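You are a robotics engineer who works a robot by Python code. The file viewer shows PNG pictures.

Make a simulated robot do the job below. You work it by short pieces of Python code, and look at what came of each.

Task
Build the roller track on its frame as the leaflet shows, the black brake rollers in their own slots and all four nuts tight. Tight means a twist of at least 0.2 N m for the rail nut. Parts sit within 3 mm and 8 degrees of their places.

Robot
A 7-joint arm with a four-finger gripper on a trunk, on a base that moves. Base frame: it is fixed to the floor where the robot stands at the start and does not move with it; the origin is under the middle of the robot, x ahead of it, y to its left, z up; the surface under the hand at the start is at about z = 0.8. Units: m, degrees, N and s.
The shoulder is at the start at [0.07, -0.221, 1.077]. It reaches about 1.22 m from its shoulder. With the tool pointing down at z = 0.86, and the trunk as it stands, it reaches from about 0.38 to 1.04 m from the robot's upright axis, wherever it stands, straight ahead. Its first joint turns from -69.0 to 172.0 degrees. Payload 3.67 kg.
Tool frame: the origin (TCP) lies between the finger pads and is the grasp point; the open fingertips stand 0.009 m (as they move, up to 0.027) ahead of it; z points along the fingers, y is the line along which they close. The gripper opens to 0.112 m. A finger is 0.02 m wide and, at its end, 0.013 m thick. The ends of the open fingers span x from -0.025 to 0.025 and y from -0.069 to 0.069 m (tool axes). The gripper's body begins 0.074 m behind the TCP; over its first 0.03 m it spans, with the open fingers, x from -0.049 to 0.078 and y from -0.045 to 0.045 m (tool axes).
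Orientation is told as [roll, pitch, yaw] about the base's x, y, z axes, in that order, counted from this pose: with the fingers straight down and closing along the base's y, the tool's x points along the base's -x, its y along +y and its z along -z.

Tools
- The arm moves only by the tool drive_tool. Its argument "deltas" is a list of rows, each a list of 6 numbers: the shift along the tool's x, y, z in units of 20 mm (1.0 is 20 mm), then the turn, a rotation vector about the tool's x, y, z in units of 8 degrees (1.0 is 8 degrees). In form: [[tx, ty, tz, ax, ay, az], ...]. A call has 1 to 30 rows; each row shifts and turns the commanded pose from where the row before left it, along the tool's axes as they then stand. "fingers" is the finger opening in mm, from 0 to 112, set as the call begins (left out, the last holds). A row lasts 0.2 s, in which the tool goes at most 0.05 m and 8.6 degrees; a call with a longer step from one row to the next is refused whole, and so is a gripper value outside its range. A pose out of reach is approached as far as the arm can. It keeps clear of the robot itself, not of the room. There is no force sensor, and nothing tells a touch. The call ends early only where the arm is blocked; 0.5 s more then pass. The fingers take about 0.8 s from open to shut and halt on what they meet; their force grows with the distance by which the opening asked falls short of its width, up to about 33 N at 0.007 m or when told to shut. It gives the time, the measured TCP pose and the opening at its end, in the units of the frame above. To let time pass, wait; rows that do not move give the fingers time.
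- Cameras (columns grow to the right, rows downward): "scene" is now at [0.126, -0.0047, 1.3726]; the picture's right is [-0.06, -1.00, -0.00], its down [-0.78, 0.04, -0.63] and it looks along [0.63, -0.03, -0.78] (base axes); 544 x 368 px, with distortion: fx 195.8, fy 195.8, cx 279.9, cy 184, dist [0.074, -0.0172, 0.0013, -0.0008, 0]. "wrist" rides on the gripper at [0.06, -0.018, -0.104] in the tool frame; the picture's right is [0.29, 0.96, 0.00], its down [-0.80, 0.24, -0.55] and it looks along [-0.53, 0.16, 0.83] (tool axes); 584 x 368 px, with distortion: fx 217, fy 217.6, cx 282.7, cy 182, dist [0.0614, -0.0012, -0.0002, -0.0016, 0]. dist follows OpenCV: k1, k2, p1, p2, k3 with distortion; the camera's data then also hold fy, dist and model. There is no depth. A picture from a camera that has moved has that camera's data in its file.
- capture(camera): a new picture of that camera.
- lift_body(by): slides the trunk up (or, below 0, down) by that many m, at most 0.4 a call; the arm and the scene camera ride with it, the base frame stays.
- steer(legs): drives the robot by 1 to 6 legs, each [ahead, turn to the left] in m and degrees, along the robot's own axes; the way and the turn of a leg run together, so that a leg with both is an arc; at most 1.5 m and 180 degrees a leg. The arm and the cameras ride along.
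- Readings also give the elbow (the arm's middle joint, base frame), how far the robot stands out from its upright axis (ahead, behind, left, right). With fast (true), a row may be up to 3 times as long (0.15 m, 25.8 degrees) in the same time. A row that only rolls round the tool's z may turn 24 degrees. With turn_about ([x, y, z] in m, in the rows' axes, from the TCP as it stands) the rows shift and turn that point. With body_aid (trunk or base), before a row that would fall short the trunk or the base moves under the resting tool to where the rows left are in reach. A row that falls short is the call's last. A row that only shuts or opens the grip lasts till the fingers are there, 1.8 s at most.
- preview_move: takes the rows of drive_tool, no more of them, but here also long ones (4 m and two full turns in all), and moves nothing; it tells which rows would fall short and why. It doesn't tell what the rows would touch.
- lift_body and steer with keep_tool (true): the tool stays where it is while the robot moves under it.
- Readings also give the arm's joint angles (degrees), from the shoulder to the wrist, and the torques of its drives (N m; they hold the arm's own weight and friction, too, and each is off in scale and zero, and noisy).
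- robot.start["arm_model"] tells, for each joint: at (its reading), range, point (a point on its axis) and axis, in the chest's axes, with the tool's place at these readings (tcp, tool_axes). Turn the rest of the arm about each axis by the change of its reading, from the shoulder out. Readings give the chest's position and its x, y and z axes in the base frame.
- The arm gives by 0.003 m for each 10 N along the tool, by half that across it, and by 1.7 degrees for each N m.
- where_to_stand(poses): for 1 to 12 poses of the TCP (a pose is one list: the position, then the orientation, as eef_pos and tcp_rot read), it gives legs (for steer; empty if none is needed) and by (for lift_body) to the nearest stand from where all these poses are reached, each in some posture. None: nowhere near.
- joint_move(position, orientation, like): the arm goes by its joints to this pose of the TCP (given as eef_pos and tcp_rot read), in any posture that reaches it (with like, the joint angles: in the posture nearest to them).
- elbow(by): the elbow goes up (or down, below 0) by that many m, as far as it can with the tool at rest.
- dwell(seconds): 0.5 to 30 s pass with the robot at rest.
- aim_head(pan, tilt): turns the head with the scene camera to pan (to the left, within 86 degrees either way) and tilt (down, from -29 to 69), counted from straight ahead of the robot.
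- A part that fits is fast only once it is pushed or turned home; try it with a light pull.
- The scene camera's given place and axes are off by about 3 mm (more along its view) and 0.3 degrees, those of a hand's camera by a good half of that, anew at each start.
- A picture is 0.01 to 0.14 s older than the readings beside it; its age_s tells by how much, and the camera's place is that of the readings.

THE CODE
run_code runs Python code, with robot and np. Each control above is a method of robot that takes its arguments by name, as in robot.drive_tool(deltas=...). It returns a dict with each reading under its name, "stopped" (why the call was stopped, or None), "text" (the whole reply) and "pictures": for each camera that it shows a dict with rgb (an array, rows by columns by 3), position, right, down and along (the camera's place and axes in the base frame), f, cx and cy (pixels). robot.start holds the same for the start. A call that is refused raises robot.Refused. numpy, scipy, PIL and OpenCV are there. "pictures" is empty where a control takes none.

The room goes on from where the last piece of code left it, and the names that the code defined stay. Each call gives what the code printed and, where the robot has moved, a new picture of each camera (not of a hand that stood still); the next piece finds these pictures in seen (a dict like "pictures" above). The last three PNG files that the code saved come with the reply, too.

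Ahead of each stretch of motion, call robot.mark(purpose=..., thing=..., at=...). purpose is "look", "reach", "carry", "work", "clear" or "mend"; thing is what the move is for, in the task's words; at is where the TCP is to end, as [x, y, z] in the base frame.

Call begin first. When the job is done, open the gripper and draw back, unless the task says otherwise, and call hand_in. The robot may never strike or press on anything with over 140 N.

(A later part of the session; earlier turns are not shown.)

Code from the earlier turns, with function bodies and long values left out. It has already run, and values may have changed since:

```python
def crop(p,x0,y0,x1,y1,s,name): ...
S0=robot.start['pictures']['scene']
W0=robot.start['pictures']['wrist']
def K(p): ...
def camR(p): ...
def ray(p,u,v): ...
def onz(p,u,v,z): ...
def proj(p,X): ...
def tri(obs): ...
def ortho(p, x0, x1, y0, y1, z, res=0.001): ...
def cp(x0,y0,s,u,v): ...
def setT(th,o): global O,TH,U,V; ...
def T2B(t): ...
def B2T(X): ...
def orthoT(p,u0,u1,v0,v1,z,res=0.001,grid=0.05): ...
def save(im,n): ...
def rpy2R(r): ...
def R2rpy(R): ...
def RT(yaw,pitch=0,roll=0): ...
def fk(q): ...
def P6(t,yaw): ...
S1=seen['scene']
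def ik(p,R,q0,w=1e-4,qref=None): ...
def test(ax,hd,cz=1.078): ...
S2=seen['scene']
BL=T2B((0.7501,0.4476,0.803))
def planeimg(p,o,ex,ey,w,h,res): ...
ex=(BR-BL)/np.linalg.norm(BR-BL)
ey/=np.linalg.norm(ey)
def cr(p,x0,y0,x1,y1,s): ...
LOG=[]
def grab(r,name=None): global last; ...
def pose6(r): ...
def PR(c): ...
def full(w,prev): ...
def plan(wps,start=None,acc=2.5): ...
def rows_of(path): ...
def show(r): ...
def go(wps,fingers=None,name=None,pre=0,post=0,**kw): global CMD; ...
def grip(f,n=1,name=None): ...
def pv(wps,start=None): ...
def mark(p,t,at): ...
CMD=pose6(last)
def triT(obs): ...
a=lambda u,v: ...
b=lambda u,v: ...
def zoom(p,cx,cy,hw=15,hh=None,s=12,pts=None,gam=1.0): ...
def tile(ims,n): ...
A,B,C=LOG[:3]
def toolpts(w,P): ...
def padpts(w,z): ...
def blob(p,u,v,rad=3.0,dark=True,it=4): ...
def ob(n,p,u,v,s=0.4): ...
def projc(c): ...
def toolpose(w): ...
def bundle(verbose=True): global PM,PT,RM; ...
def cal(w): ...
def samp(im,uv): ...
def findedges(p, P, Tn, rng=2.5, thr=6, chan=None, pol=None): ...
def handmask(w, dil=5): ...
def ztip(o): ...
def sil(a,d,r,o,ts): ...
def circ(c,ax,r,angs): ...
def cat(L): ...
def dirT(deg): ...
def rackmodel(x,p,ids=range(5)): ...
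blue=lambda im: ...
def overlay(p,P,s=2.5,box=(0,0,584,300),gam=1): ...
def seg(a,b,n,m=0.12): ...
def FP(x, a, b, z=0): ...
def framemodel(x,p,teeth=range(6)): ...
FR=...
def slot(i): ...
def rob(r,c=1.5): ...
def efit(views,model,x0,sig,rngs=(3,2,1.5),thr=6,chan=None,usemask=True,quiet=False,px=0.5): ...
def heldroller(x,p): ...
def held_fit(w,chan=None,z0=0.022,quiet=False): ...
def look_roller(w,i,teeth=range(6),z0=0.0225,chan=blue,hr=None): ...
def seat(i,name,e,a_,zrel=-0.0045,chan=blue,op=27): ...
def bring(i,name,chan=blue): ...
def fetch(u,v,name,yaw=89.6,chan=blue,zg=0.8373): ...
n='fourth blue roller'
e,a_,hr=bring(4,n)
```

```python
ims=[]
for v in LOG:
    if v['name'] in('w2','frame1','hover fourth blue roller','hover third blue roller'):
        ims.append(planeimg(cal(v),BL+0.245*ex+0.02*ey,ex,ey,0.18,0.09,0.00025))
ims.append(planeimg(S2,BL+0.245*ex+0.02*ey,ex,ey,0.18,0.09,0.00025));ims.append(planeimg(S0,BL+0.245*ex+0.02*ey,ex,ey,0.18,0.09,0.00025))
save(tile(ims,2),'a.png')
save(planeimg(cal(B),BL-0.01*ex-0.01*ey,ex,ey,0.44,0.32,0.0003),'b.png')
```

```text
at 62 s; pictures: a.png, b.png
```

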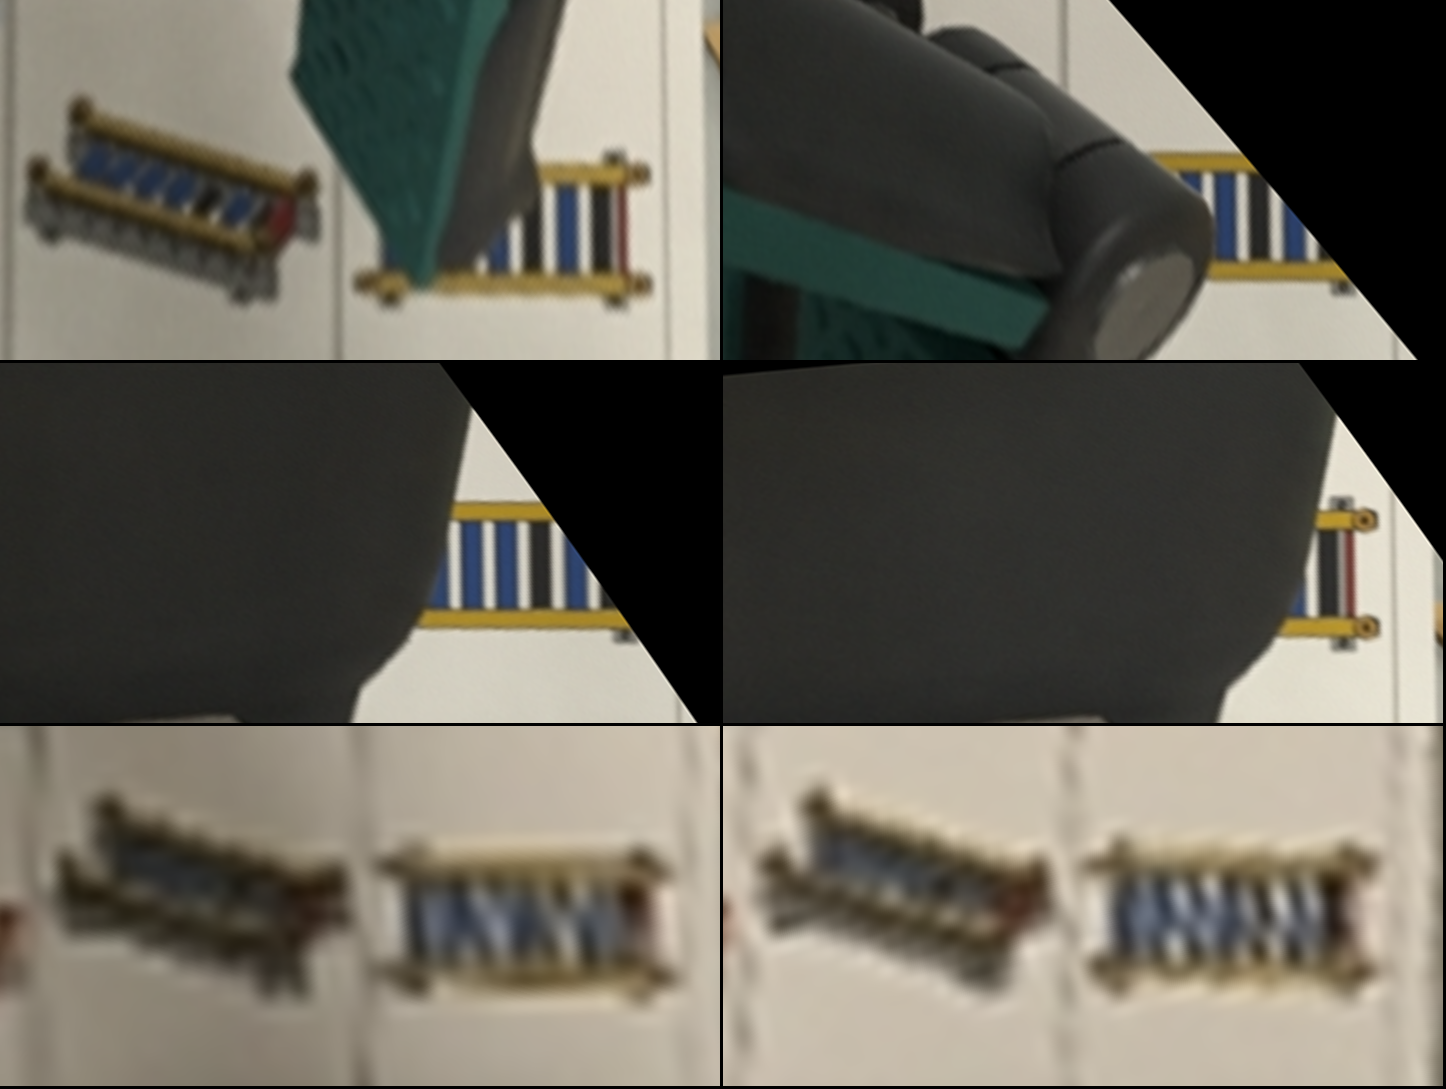

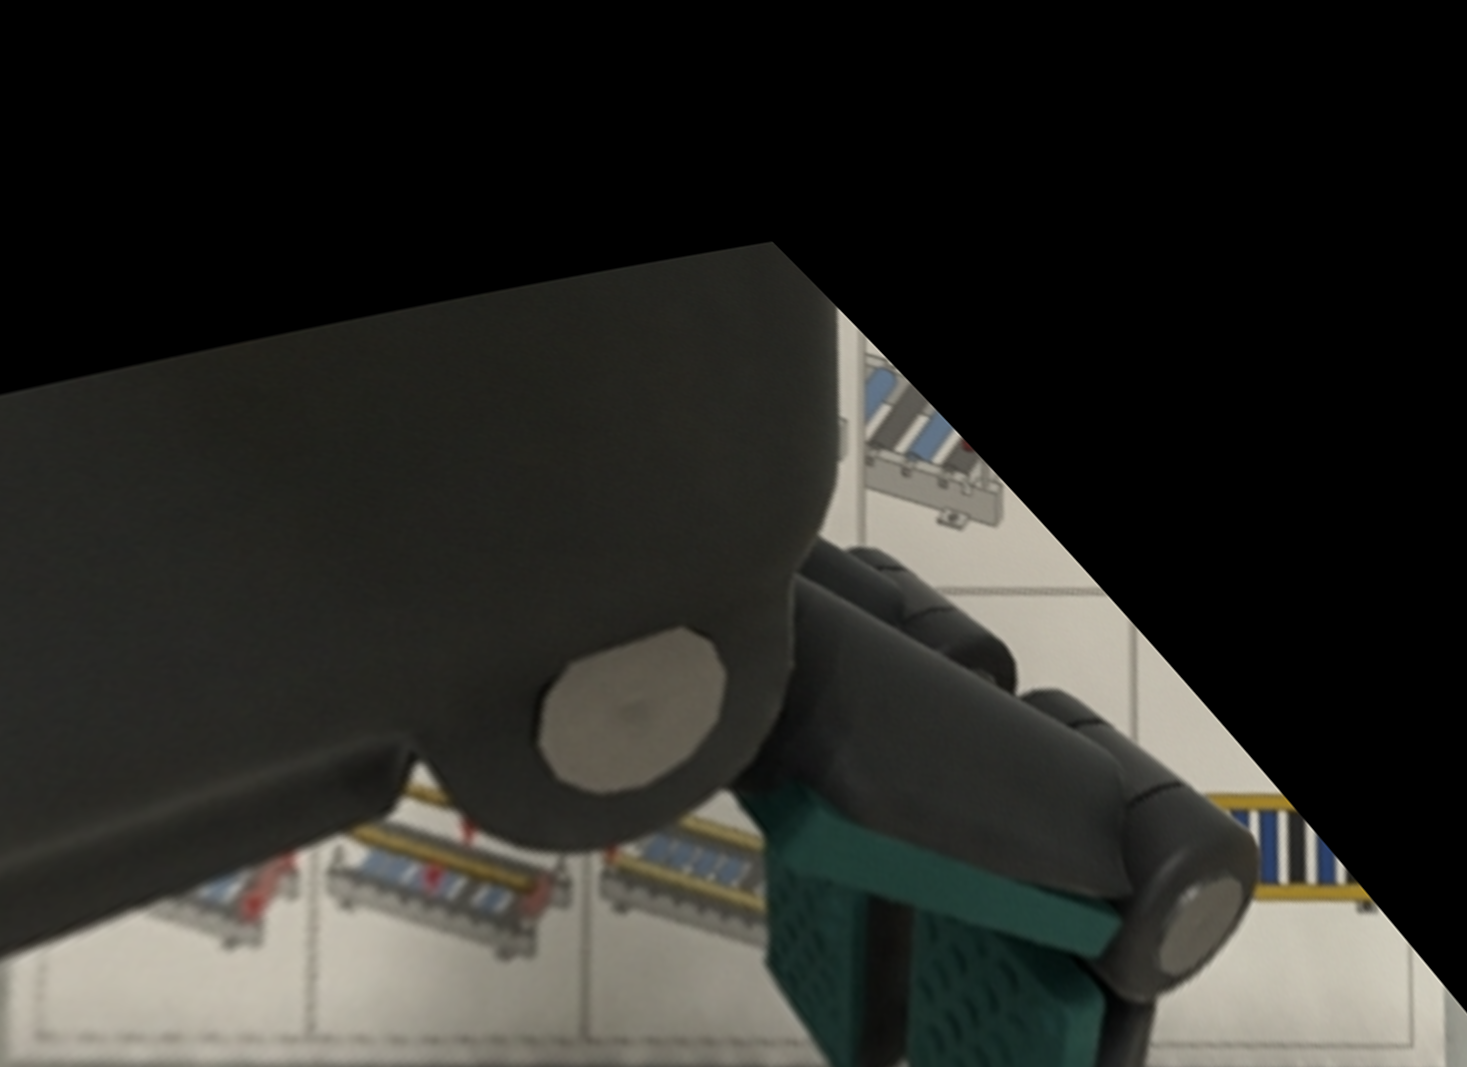

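```python
def framemodel(x,p,teeth=range(6)):
    g,bw,pitch,m=x[4:8];out=[]
    for s in(-1,1):
        for i in teeth:
            b0=(3-i)*pitch-m;b1=(2-i)*pitch+m
            for a in(g,g+bw): out.append(seg(FP(x,s*a,b0),FP(x,s*a,b1),5))
            for b in(b0,b1): out.append(seg(FP(x,s*g,b),FP(x,s*(g+bw),b),4,0.25))
        b0=-3*pitch-m
        for a in(g,g+bw):
            out.append(seg(FP(x,s*a,b0),FP(x,s*a,b0-0.011),3,0.2));out.append(seg(FP(x,s*a,-0.146),FP(x,s*a,-0.165),4))
        out.append(seg(FP(x,s*g,b0),FP(x,s*(g+bw),b0),4,0.25))
    return cat(out)
n='fifth blue roller'
fetch(0.7382,0.5548,n)
e,a_,hr=bring(6,n)
save(orthoT(cal(LOG[-1]),0.47,0.63,0.02,0.30,0.8373,0.0002,0.02),'c.png')
```

```text
t=65.0 at [0.7395 0.5553 0.8738] [89.6 -0.3 -0. ] err mm [1.3 0.5 1.8] [ 0.  -0.3 -0. ] open 0.0265 stop None 
   q [133.1, 6.1, 17.7, 92.0, -23.8, -45.7, -44.3] tau [41.28, 0.32, 6.94, -11.35, 0.04, -0.19, -0.03] chest z 1.0764
  n [42] med px 0.14
roller at [ 0.7385  0.5552  0.817  -0.364 ]
t=66.1 at [0.7387 0.5533 0.8394] [89.6 -0.3 -0. ] err mm [ 0.5 -1.5  2.1] [ 0.  -0.3 -0. ] open 0.0347 stop None 
   q [130.6, 5.6, 17.0, 92.1, -24.2, -42.9, -44.0] tau [42.48, 0.62, 6.07, -10.66, -0.14, -0.16, -0.07] chest z 1.0764
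t=67.1 at [0.7384 0.5558 0.8386] [89.7 -0.2  0.4] err mm [0.2 1.  1.3] [ 0.1 -0.2  0.4] open 0.024 stop None 
   q [130.5, 5.7, 17.2, 91.9, -24.1, -43.3, -44.1] tau [43.8, 2.02, 5.64, -12.31, -0.44, 0.4, -0.1] chest z 1.0763
t=71.5 at [0.5502 0.1379 0.8769] [-0.3  0.1  0.3] err mm [-1.4  0.5  1.4] [-0.2  0.1  0.3] open 0.0236 stop None 
   q [157.5, 13.7, -25.1, 131.5, -5.0, -22.5, -3.1] tau [24.73, -14.11, 1.75, -8.79, -0.03, -0.32, -0.08] chest z 1.0764
  n [53] med px 0.17
  n [36] med px 0.17
true-cmd mm [-1.7 -0.1  1.3] frame shift [0.4 0.8 0.7] -0.04 held [-0.      0.0001  0.022   0.1886  0.      0.0119  0.102 ] 
roller-slot mm [-0.3  0.  17.4] ang -0.18
at 72 s; pictures: scene, wrist, b.png, a.png, c.png
```

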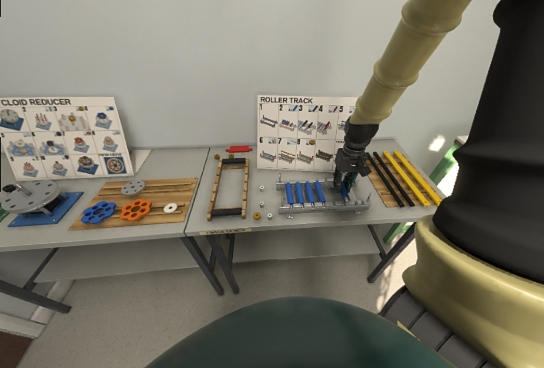

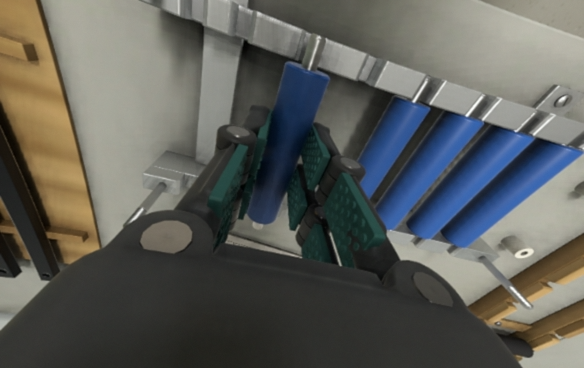

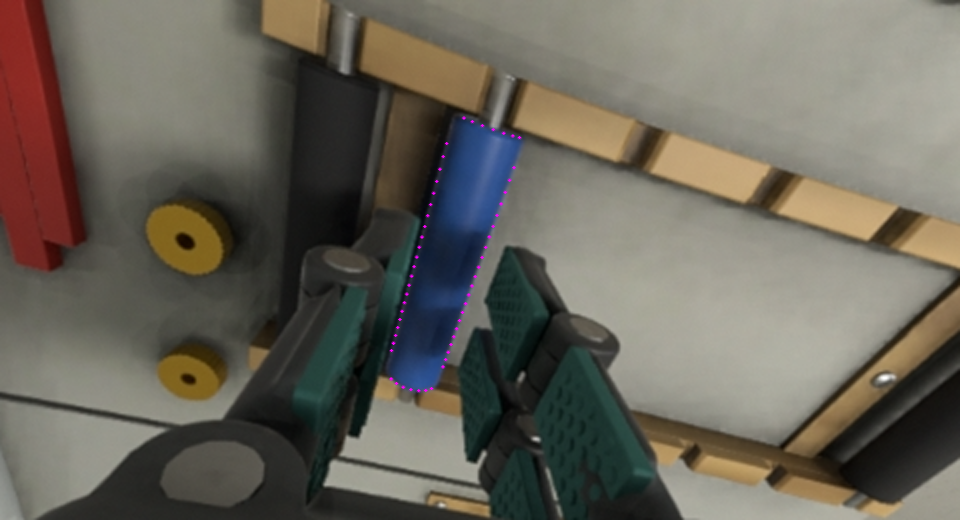

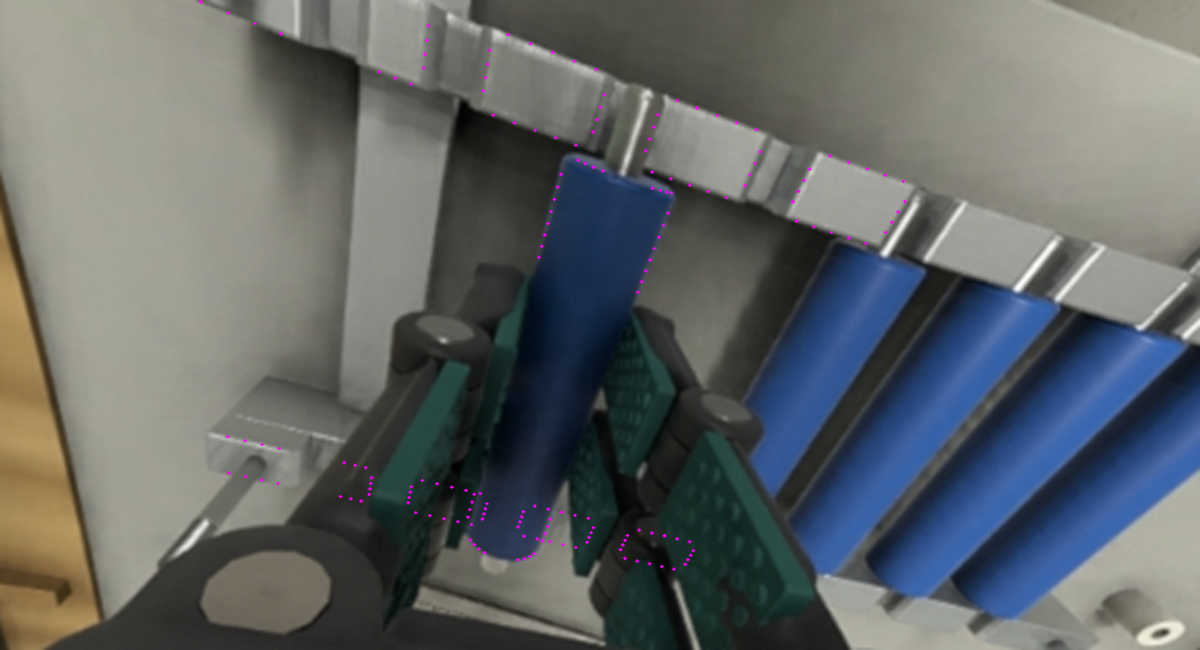

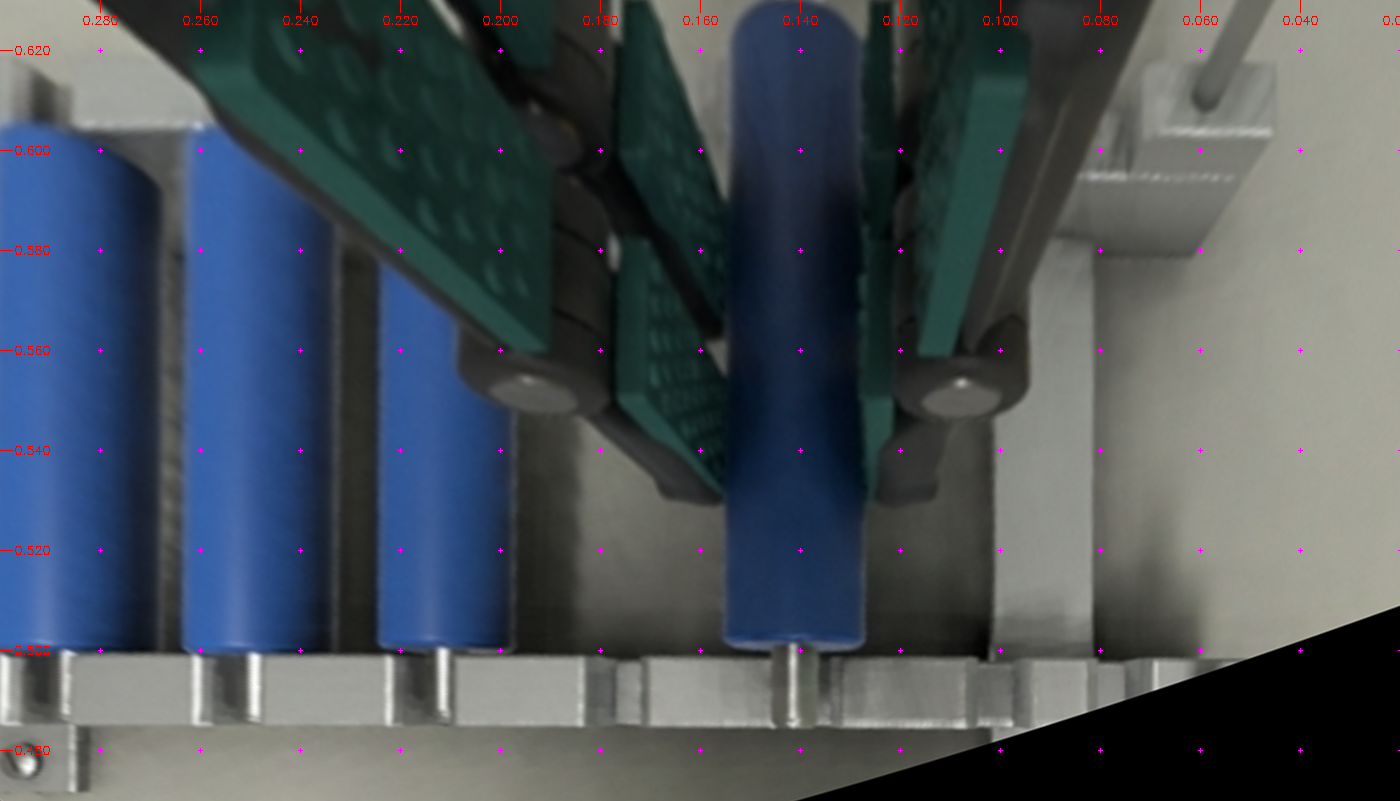

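```python
seat(6,n,e,a_,zrel=-0.006)
pv([[CMD[0],CMD[1],0.915],[0.54,0.47,0.925,50],[0.4985,0.5558,0.905,89.6],[0.4985,0.5558,0.8373,89.6]])
n='first black brake roller'
fetch(0.4987,0.5557,n,chan=None,zg=0.838)
e,a_,hr=bring(5,n,chan=None)
for v in LOG[-2:]: print(held_fit(v,None))
```

```text
t=72.7 at [0.5519 0.1379 0.853 ] [-0.3  0.1  0.3] err mm [-0.1  0.5  0.9] [-0.3  0.1  0.3] open 0.0236 stop None 
   q [154.8, 14.8, -24.6, 131.5, -5.0, -19.7, -3.1] tau [25.86, -14.12, 1.66, -7.79, -0.02, -0.23, -0.04] chest z 1.0764
  n [66] med px 0.16
  n [36] med px 0.15
true-cmd mm [-1.5  0.4  0.3] frame shift [ 0.8 -0.1  0.5] -0.08 held [-0.0001  0.0003  0.0218  0.1408  0.      0.0117  0.102 ] 
roller-slot mm [ 0.4  0.7 -6.8] ang -0.08
t=73.4 at [0.5502 0.1376 0.8516] [-0.3  0.1  0.3] err mm [-1.7  0.2 -0.5] [-0.3  0.1  0.3] open 0.0269 stop None 
   q [154.8, 14.8, -24.6, 131.6, -5.0, -19.6, -3.2] tau [25.56, -13.56, 1.59, -7.75, -0.06, -0.33, -0.07] chest z 1.0764
  n [73] med px 0.18
  n [38] med px 0.12
true-cmd mm [-2.2  0.1  0.2] frame shift [-0.1  0.3  0.5] -0.08 held [-0.0006 -0.      0.0236  0.0982  0.      0.0117  0.102 ] 
roller-slot mm [ 0.1  0.  -8.7] ang -0.03
17 every row is in reach
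t=77.2 at [0.4985 0.5564 0.8729] [89.3 -0.2  0.1] err mm [-0.2  0.7  0.9] [-0.3 -0.2  0.1] open 0.0269 stop None 
   q [147.9, -1.5, 22.4, 122.2, -22.0, -29.0, -29.6] tau [30.7, 6.69, 4.25, -9.22, 0.0, -0.36, -0.02] chest z 1.0764
  n [37] med px 0.09
roller at [ 0.4973  0.555   0.8172 -0.2996]
t=78.2 at [0.5001 0.5575 0.8394] [89.3 -0.1  0.2] err mm [1.4 1.8 1.4] [-0.3 -0.1  0.2] open 0.0348 stop None 
   q [144.8, -3.2, 21.3, 122.1, -22.7, -25.4, -29.1] tau [32.72, 7.08, 3.64, -8.19, -0.14, -0.16, -0.02] chest z 1.0764
t=79.2 at [0.4979 0.5576 0.8405] [89.7 -0.   0.4] err mm [-0.8  1.9  2.5] [ 0.1 -0.   0.4] open 0.0238 stop None 
   q [144.7, -3.0, 21.4, 122.1, -22.7, -25.7, -29.4] tau [32.54, 7.54, 2.38, -9.34, -0.31, 0.17, -0.13] chest z 1.0764
t=83.2 at [0.5514 0.1766 0.8757] [-0.5 -0.3  0.4] err mm [-0.5  1.3  0.2] [-0.3 -0.3  0.4] open 0.0238 stop None 
   q [156.5, 11.3, -21.1, 132.2, -3.2, -21.8, -0.2] tau [26.59, -10.97, 1.54, -8.38, -0.1, -0.21, -0.12] chest z 1.0764
  n [44] med px 0.17
  n [29] med px 0.09
true-cmd mm [-1.7  0.4  0.6] frame shift [ 0.2  0.7 -0.2] -0.11 held [ 0.0002  0.0002  0.0246 -0.0048  0.      0.012   0.102 ] 
roller-slot mm [-0.4  0.7 14.2] ang -0.08
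  n [22] med px 0.07
[-0.0004  0.0002  0.0253  0.0202  0.      0.0123  0.102 ]
  n [29] med px 0.09
[ 0.0002  0.0002  0.0246 -0.0054  0.      0.012   0.102 ]
at 83 s; pictures: scene, wrist, b.png, a.png
```

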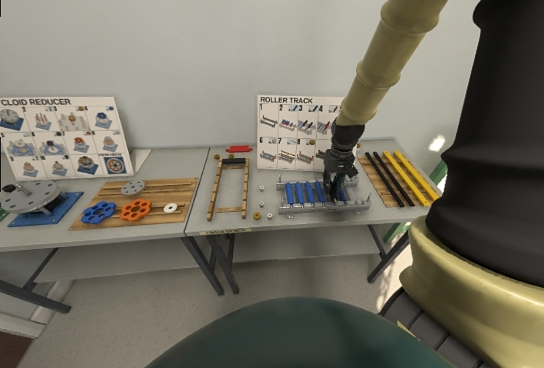

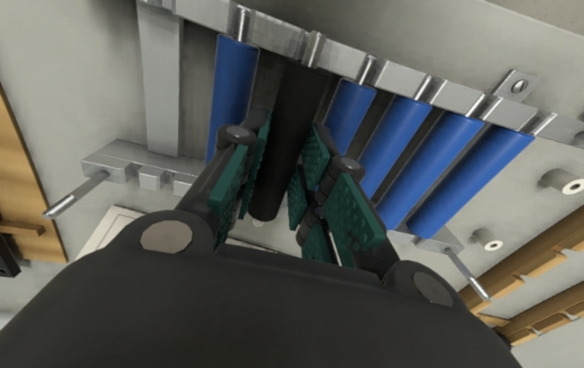

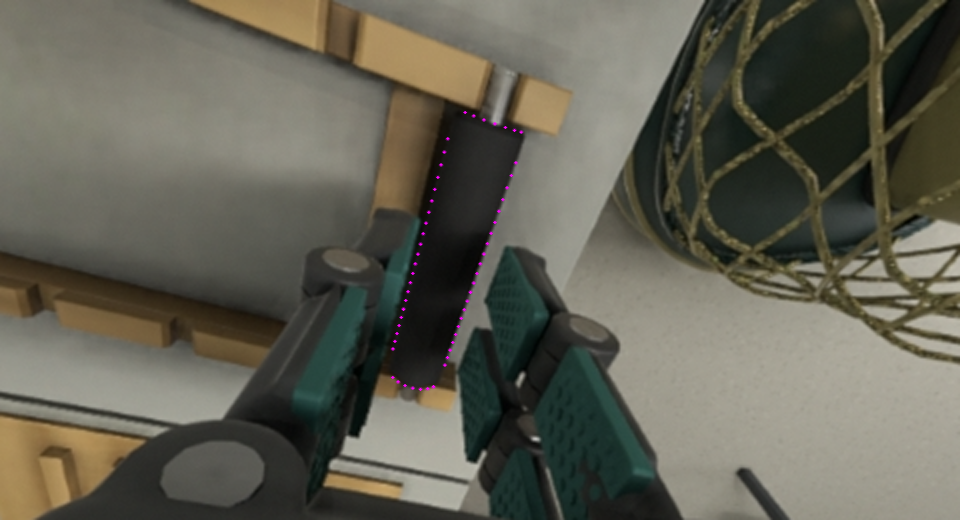

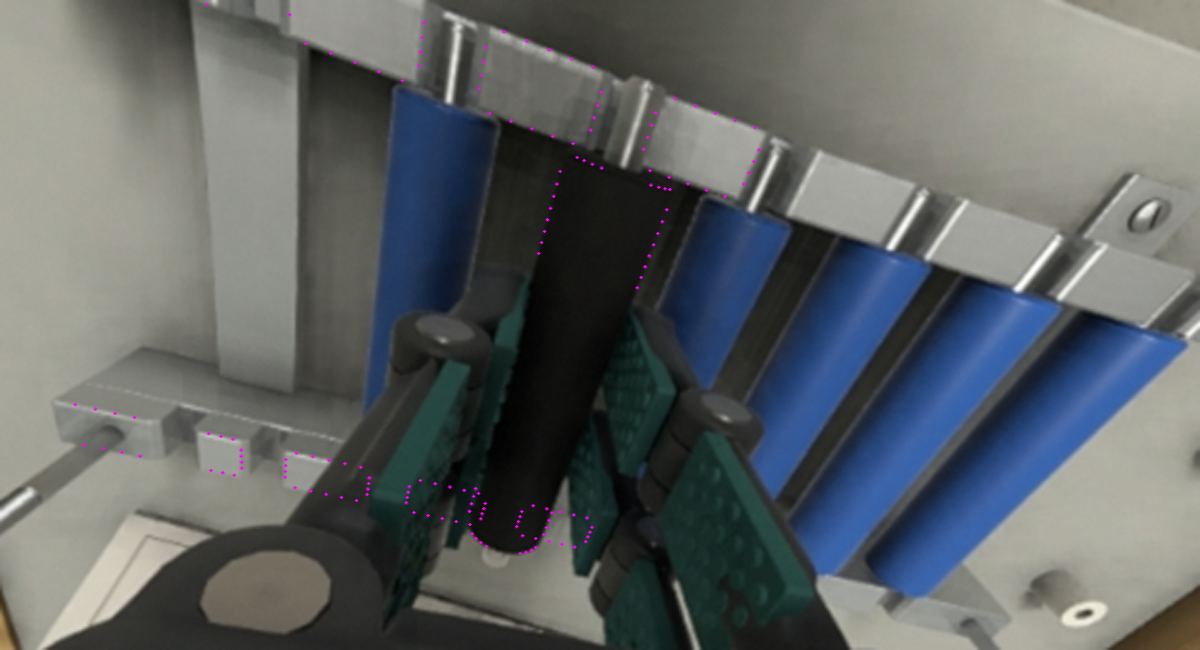

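```python
hb=[v for v in LOG if v['name']=='hover fifth blue roller'][0];hk=LOG[-1];gk=LOG[-2]
def axpts(w,hr):
    c=cal(w);cc=c['tcp']+c['R']@hr[:3];d=c['R']@[1,0,0]
    return proj(c,np.vstack([circ(cc+d*0.051,d,0.012,np.linspace(0,180,13))[0],circ(cc+d*0.065,d,0.004,np.linspace(0,180,7))[0],circ(cc-d*0.051,d,0.012,np.linspace(0,180,13))[0]]))
h0=np.array([0.0,0.0001,0.022]);h1=np.array([0.0019,0.0001,0.0232])
save(tile([zoom(hb,310,55,32,32,7,axpts(hb,h0),0.5),zoom(hk,310,55,32,32,7,axpts(hk,h1),0.4),zoom(gk,310,55,32,32,7,axpts(gk,h1),0.4),zoom(hb,262,205,32,32,7,axpts(hb,h0),0.5),zoom(hk,262,205,32,32,7,axpts(hk,h1),0.5),zoom(gk,262,205,32,32,7,axpts(gk,h1),0.5)],3),'a.png')
```

```text
at 83 s; pictures: a.png
```

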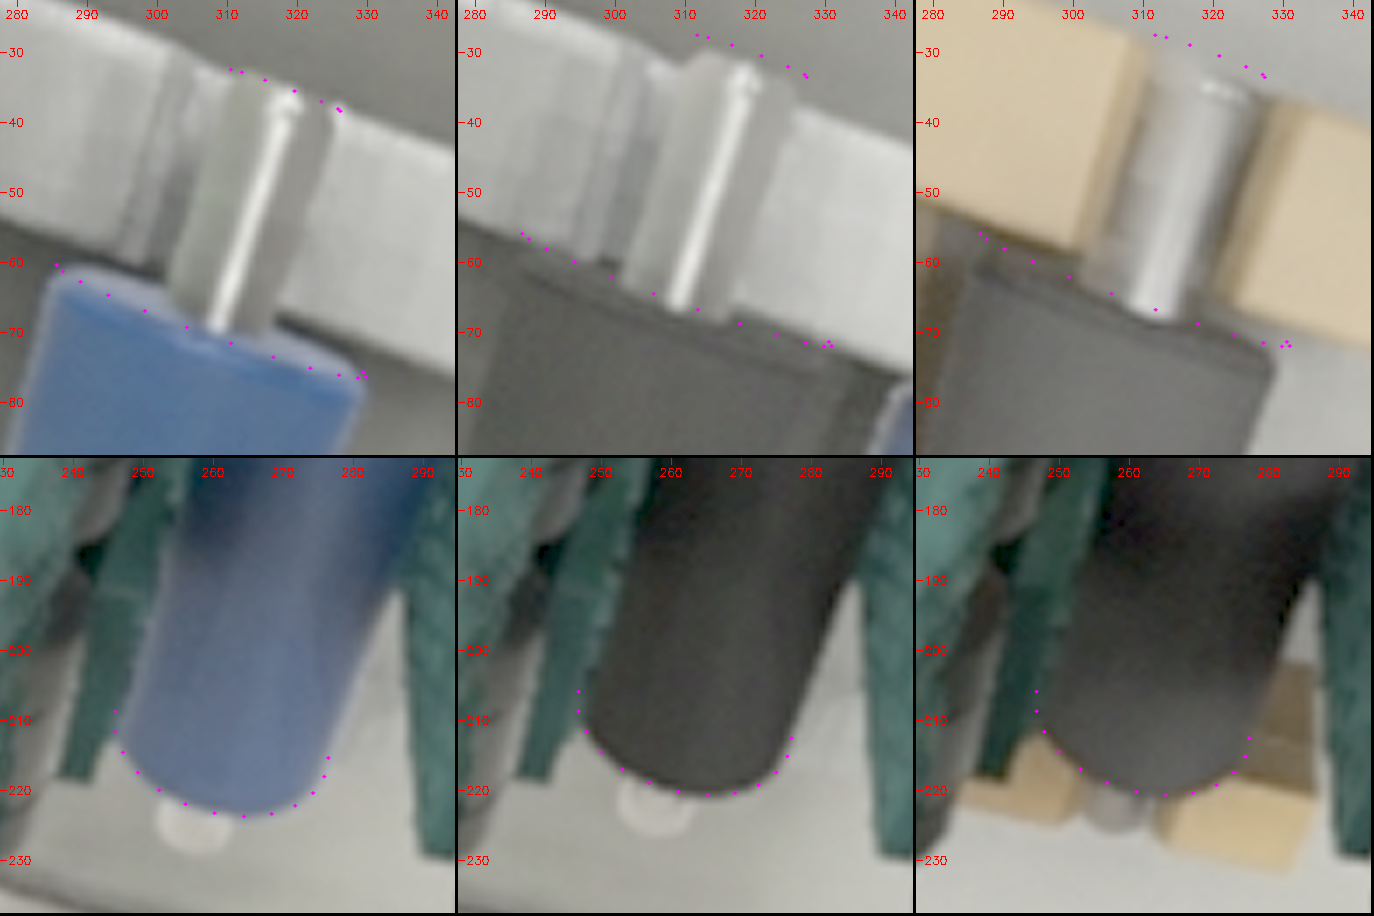

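```python
def seat2(i,name,hr,zrel=-0.004,op=27):
    e,a_,_=look_roller(LOG[-1],i,teeth=range(2,6),hr=hr)
    u,v=CMD[0]-0.9*e[0],CMD[1]-0.9*e[1];z=CMD[2]-e[2]+zrel
    w=go([([u,v,CMD[2]-0.001,CMD[3]-0.6*a_],dict(v=0.03,b=0.001)),([u,v,z],dict(v=0.04))],name='seat '+name)
    e2,_,_=look_roller(w,i,teeth=range(2,6),hr=hr);h2=held_fit(w,None,hr[2]);print(h2)
    assert e2[2]<zrel+0.0025 and abs(e2[0])<0.002 and abs(h2[2]-hr[2])<0.003
    mark("clear",name,(u,v,0.915))
    g=grip(op,name='open '+name);look_roller(g,i,z0=0.026,chan=None,teeth=range(2,6))
seat2(5,n,np.array([0.0012,0.0002,0.0237,0.1,0,0.012,0.102]))
```

```text
n [60] med px 0.22
true-cmd mm [-1.8  0.3  0.5] frame shift [ 0.2  0.8 -0.1] -0.15 held [0.0012 0.0002 0.0237 0.1    0.     0.012  0.102 ] 
roller-slot mm [-1.5  0.6 14.9] ang -0.14
t=84.3 at [0.551  0.1751 0.8582] [-0.5 -0.3  0.4] err mm [-2.2  0.4  1.6] [-0.4 -0.3  0.4] open 0.0238 stop None 
   q [154.5, 12.1, -20.8, 132.1, -3.2, -19.7, -0.3] tau [26.99, -12.22, 0.89, -8.04, 0.03, -0.17, -0.01] chest z 1.0764
  n [71] med px 0.21
true-cmd mm [-2.4  0.4  1. ] frame shift [-0.1  0.6  1. ] -0.11 held [0.0012 0.0002 0.0237 0.1    0.     0.012  0.102 ] 
roller-slot mm [-0.8  0.1 -3.5] ang -0.14
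  n [37] med px 0.1
[ 0.0019 -0.      0.0227 -0.0181  0.      0.0119  0.102 ]
t=85.2 at [0.5513 0.1749 0.8577] [-0.5 -0.3  0.4] err mm [-1.8  0.2  1.1] [-0.4 -0.3  0.4] open 0.0269 stop None 
   q [154.4, 12.2, -20.8, 132.1, -3.2, -19.7, -0.3] tau [26.44, -11.94, 1.08, -8.06, -0.07, -0.28, -0.07] chest z 1.0763
  n [72] med px 0.22
  n [39] med px 0.13
true-cmd mm [-2.   0.1  0.5] frame shift [-0.1  0.6  1. ] -0.11 held [0.0018 0.0004 0.028  0.1899 0.     0.0119 0.102 ] 
roller-slot mm [-1.   0.1 -8.3] ang -0.23
at 85 s; pictures: scene, wrist, a.png
```

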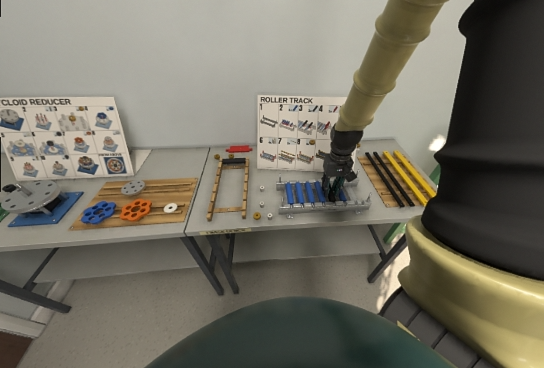

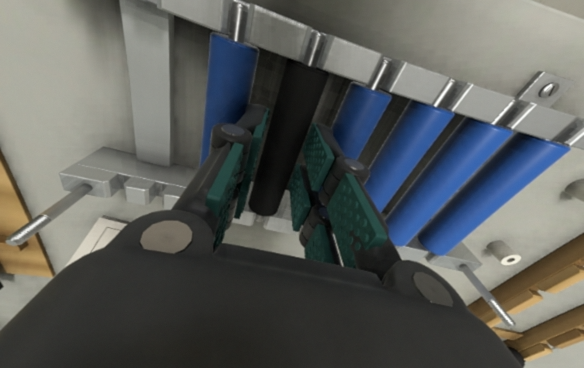

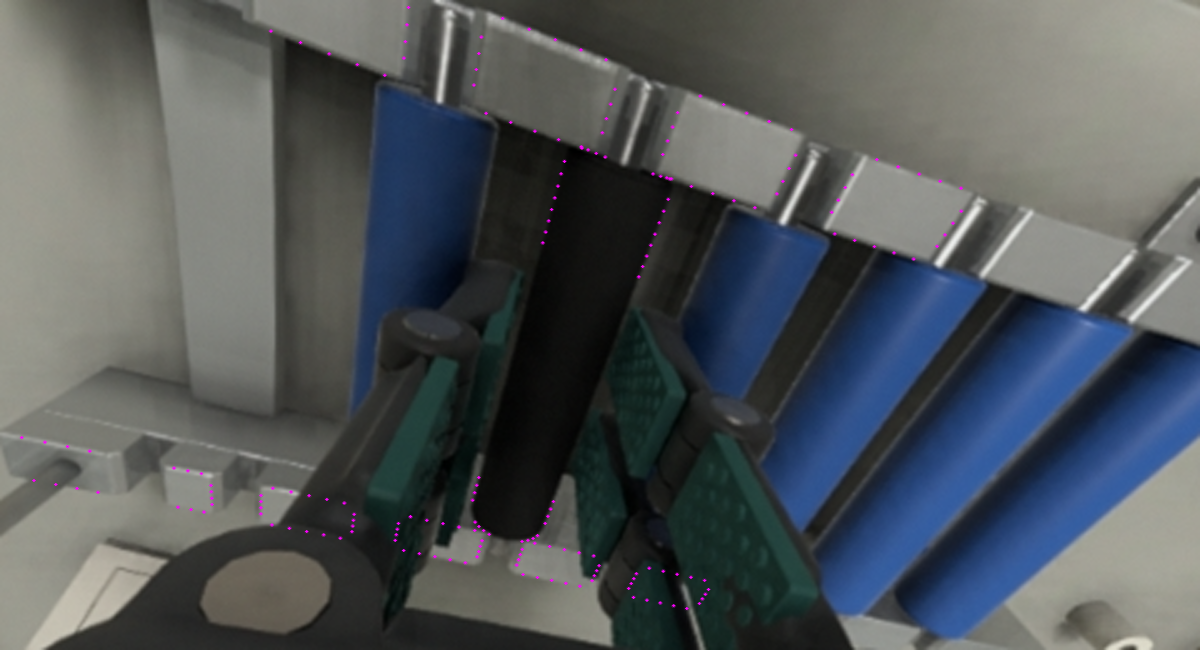

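```python
P1=[([CMD[0],CMD[1],0.915],dict(b=0.04)),([0.63,0.47,0.925,-30],dict(b=0.06)),([0.7862,0.554,0.905,-90.4],dict(b=0.03)),[0.7862,0.554,0.872,-90.4]]
pv(P1+[[0.7862,0.554,0.837]])
print(robot.where_to_stand(poses=[[float(x) for x in P6((0.875,0.535,0.84),-90)]])['text'])
pv([([CMD[0],CMD[1],0.915],dict(b=0.04)),([0.63,0.47,0.925,-30],dict(b=0.06)),([0.875,0.54,0.925,-90.4],dict(b=0.03)),[0.875,0.54,0.84,-90.4]])
ov=[v for v in LOG if v['name']=='over fifth blue roller'][0]
crop(ov,0,0,260,300,3.5,'a.png')
```

```text
19 every row is in reach
legs: [[0.075, 0.0]]
by: 0.0
19 every row is in reach
at 85 s; pictures: scene, wrist, a.png
```

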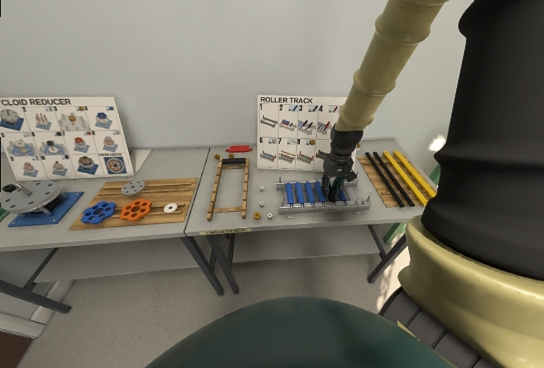

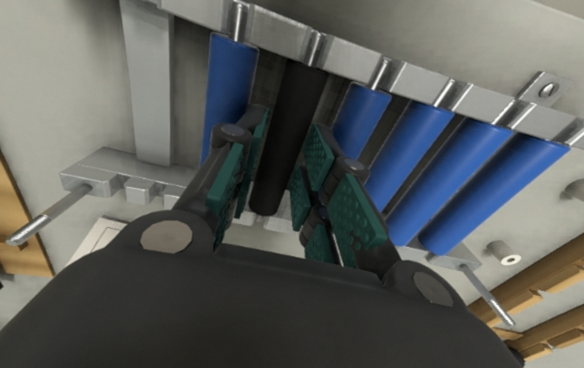

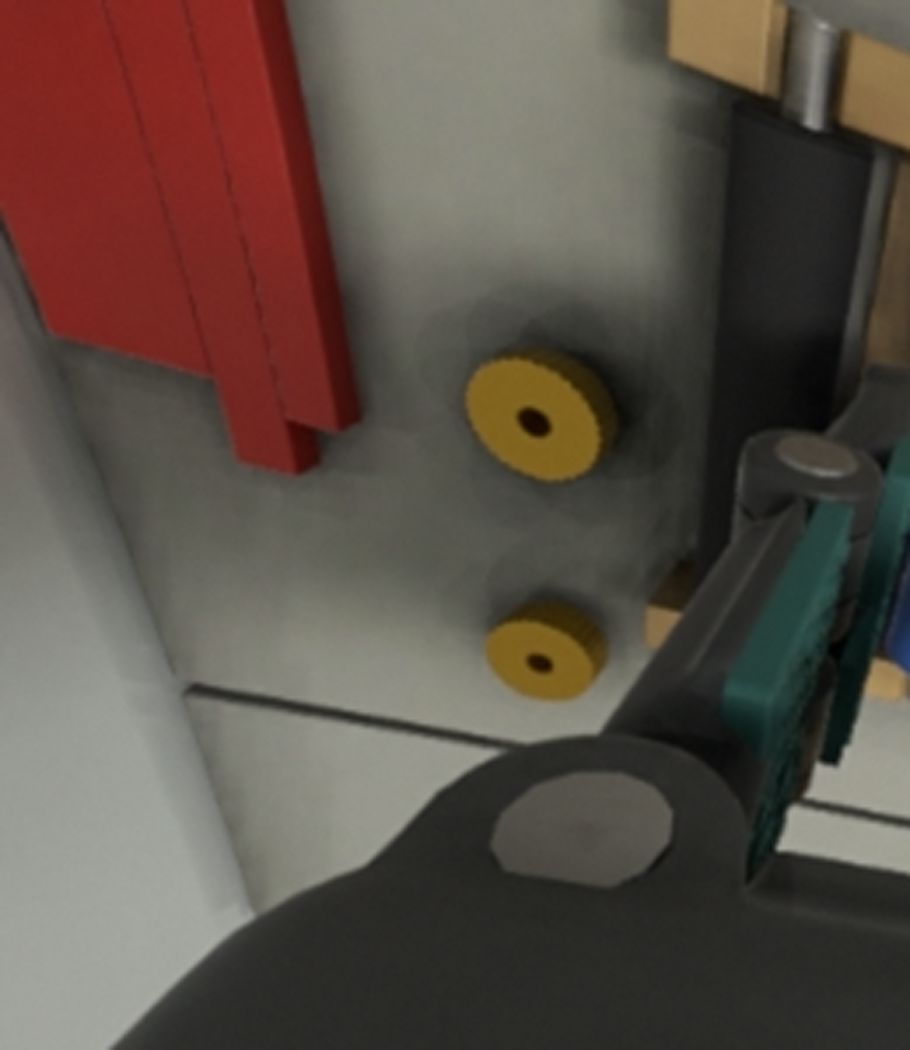

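```python
n='second black brake roller'
mark("reach",n,(0.7862,0.554,0.837))
w=go(P1,name='over '+n);ok_=w
c=cal(w)
def rm(x,p):
    cc=T2B(x[:3]);d=dirT(90+x[3]);return cat([sil(cc,d,0.0119,p['position'],np.linspace(-0.042,0.042,22))]+[circ(cc+s*d*0.051,d,0.0119,np.linspace(40,140,7)) for s in(-1,1)])
x,_=efit([c],rm,[0.7862,0.554,0.8175,-0.4],[.003,.003,.001,.5],rngs=(4,2.5,1.5));print('roller at',x)
save(overlay(c,rm(x,c)[0],2.5,(0,0,584,300)),'a.png')
save(np.hstack([orthoT(cal(v),0.74,0.96,0.43,0.67,0.807,0.00033,0.02) for v in (ov,w)]),'b.png')
```

```text
t=89.3 at [0.7865 0.5549 0.8742] [-90.6   0.1   0.1] err mm [0.3 0.9 2.2] [-0.2  0.1  0.1] open 0.0269 stop None 
   q [131.9, -11.9, -4.7, 84.7, 15.7, -48.0, 106.0] tau [43.78, 5.47, -2.88, -12.07, 0.01, -0.16, -0.1] chest z 1.0761
  n [30] med px 0.06
roller at [ 0.7854  0.5554  0.8182 -0.26  ]
at 89 s; pictures: scene, wrist, a.png, b.png
```

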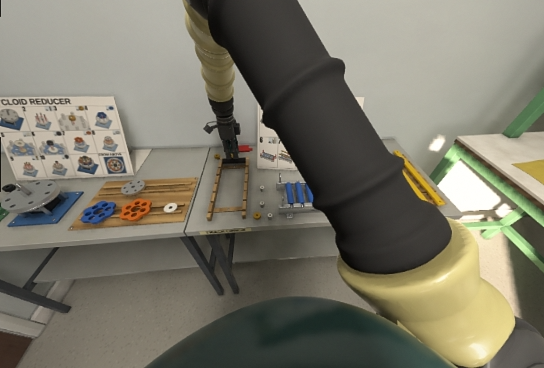

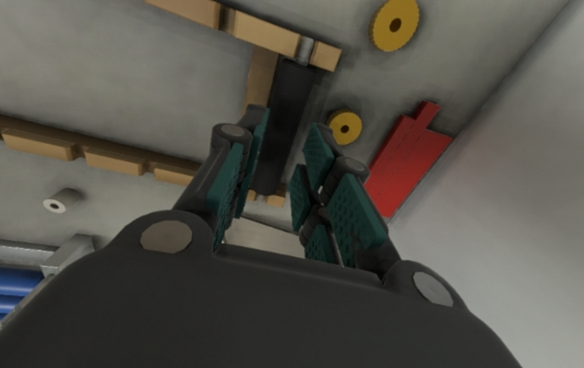

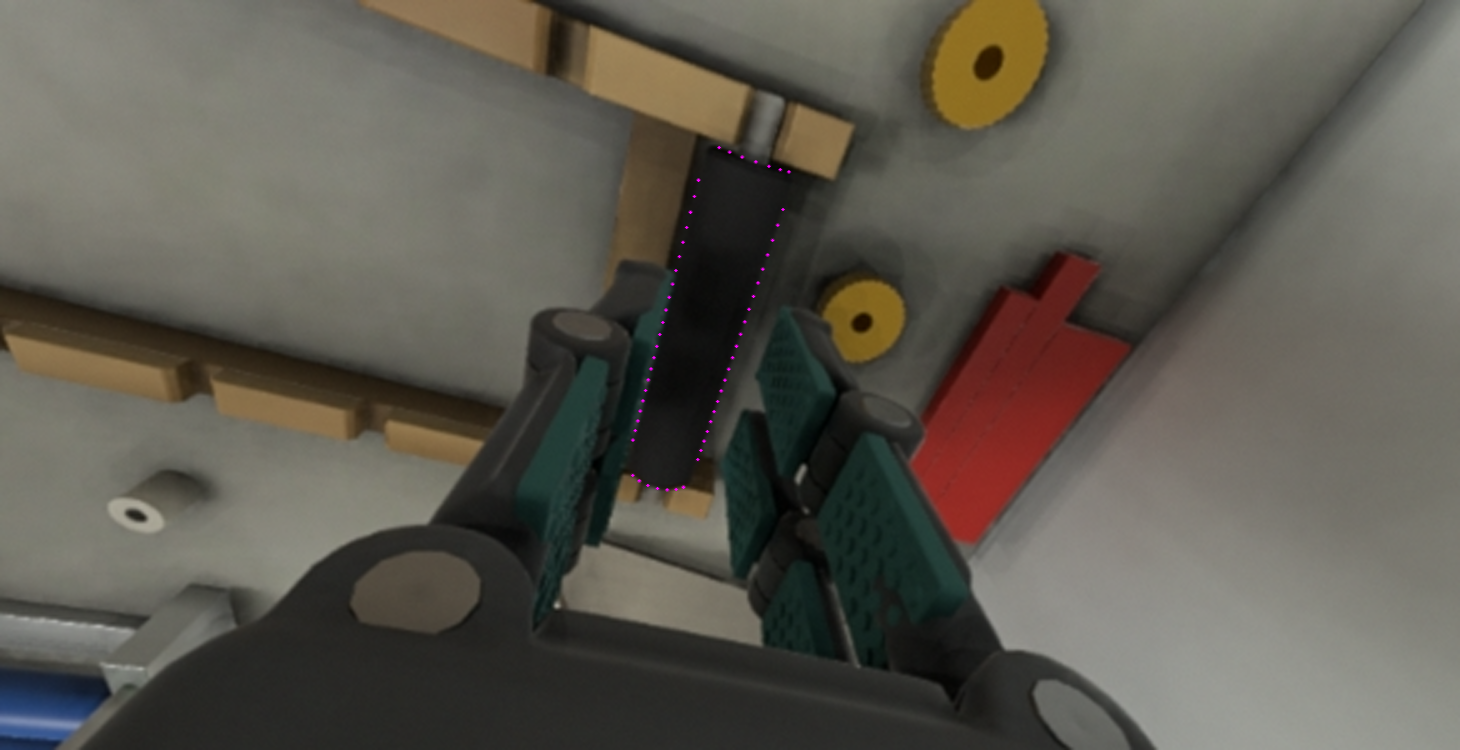

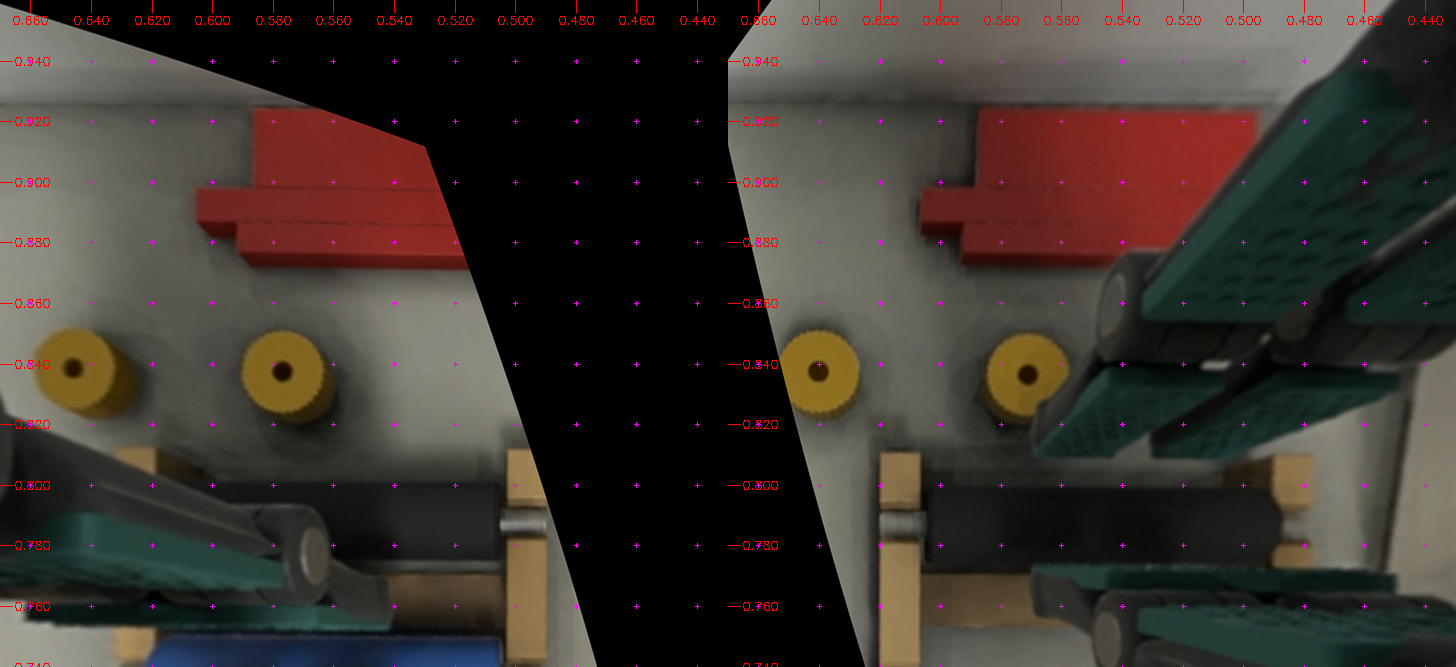

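```python
save(tile([zoom(W0,205,70,60,55,6),zoom(S0,415,200,60,55,6)],2),'a.png')
save(tile([zoom(S2,440,190,60,55,6),zoom(S1,370,90,60,55,6)],2),'b.png')
save(zoom(ok_,440,130,130,110,5,gam=0.8),'c.png')
```

```text
at 89 s; pictures: a.png, b.png, c.png
```

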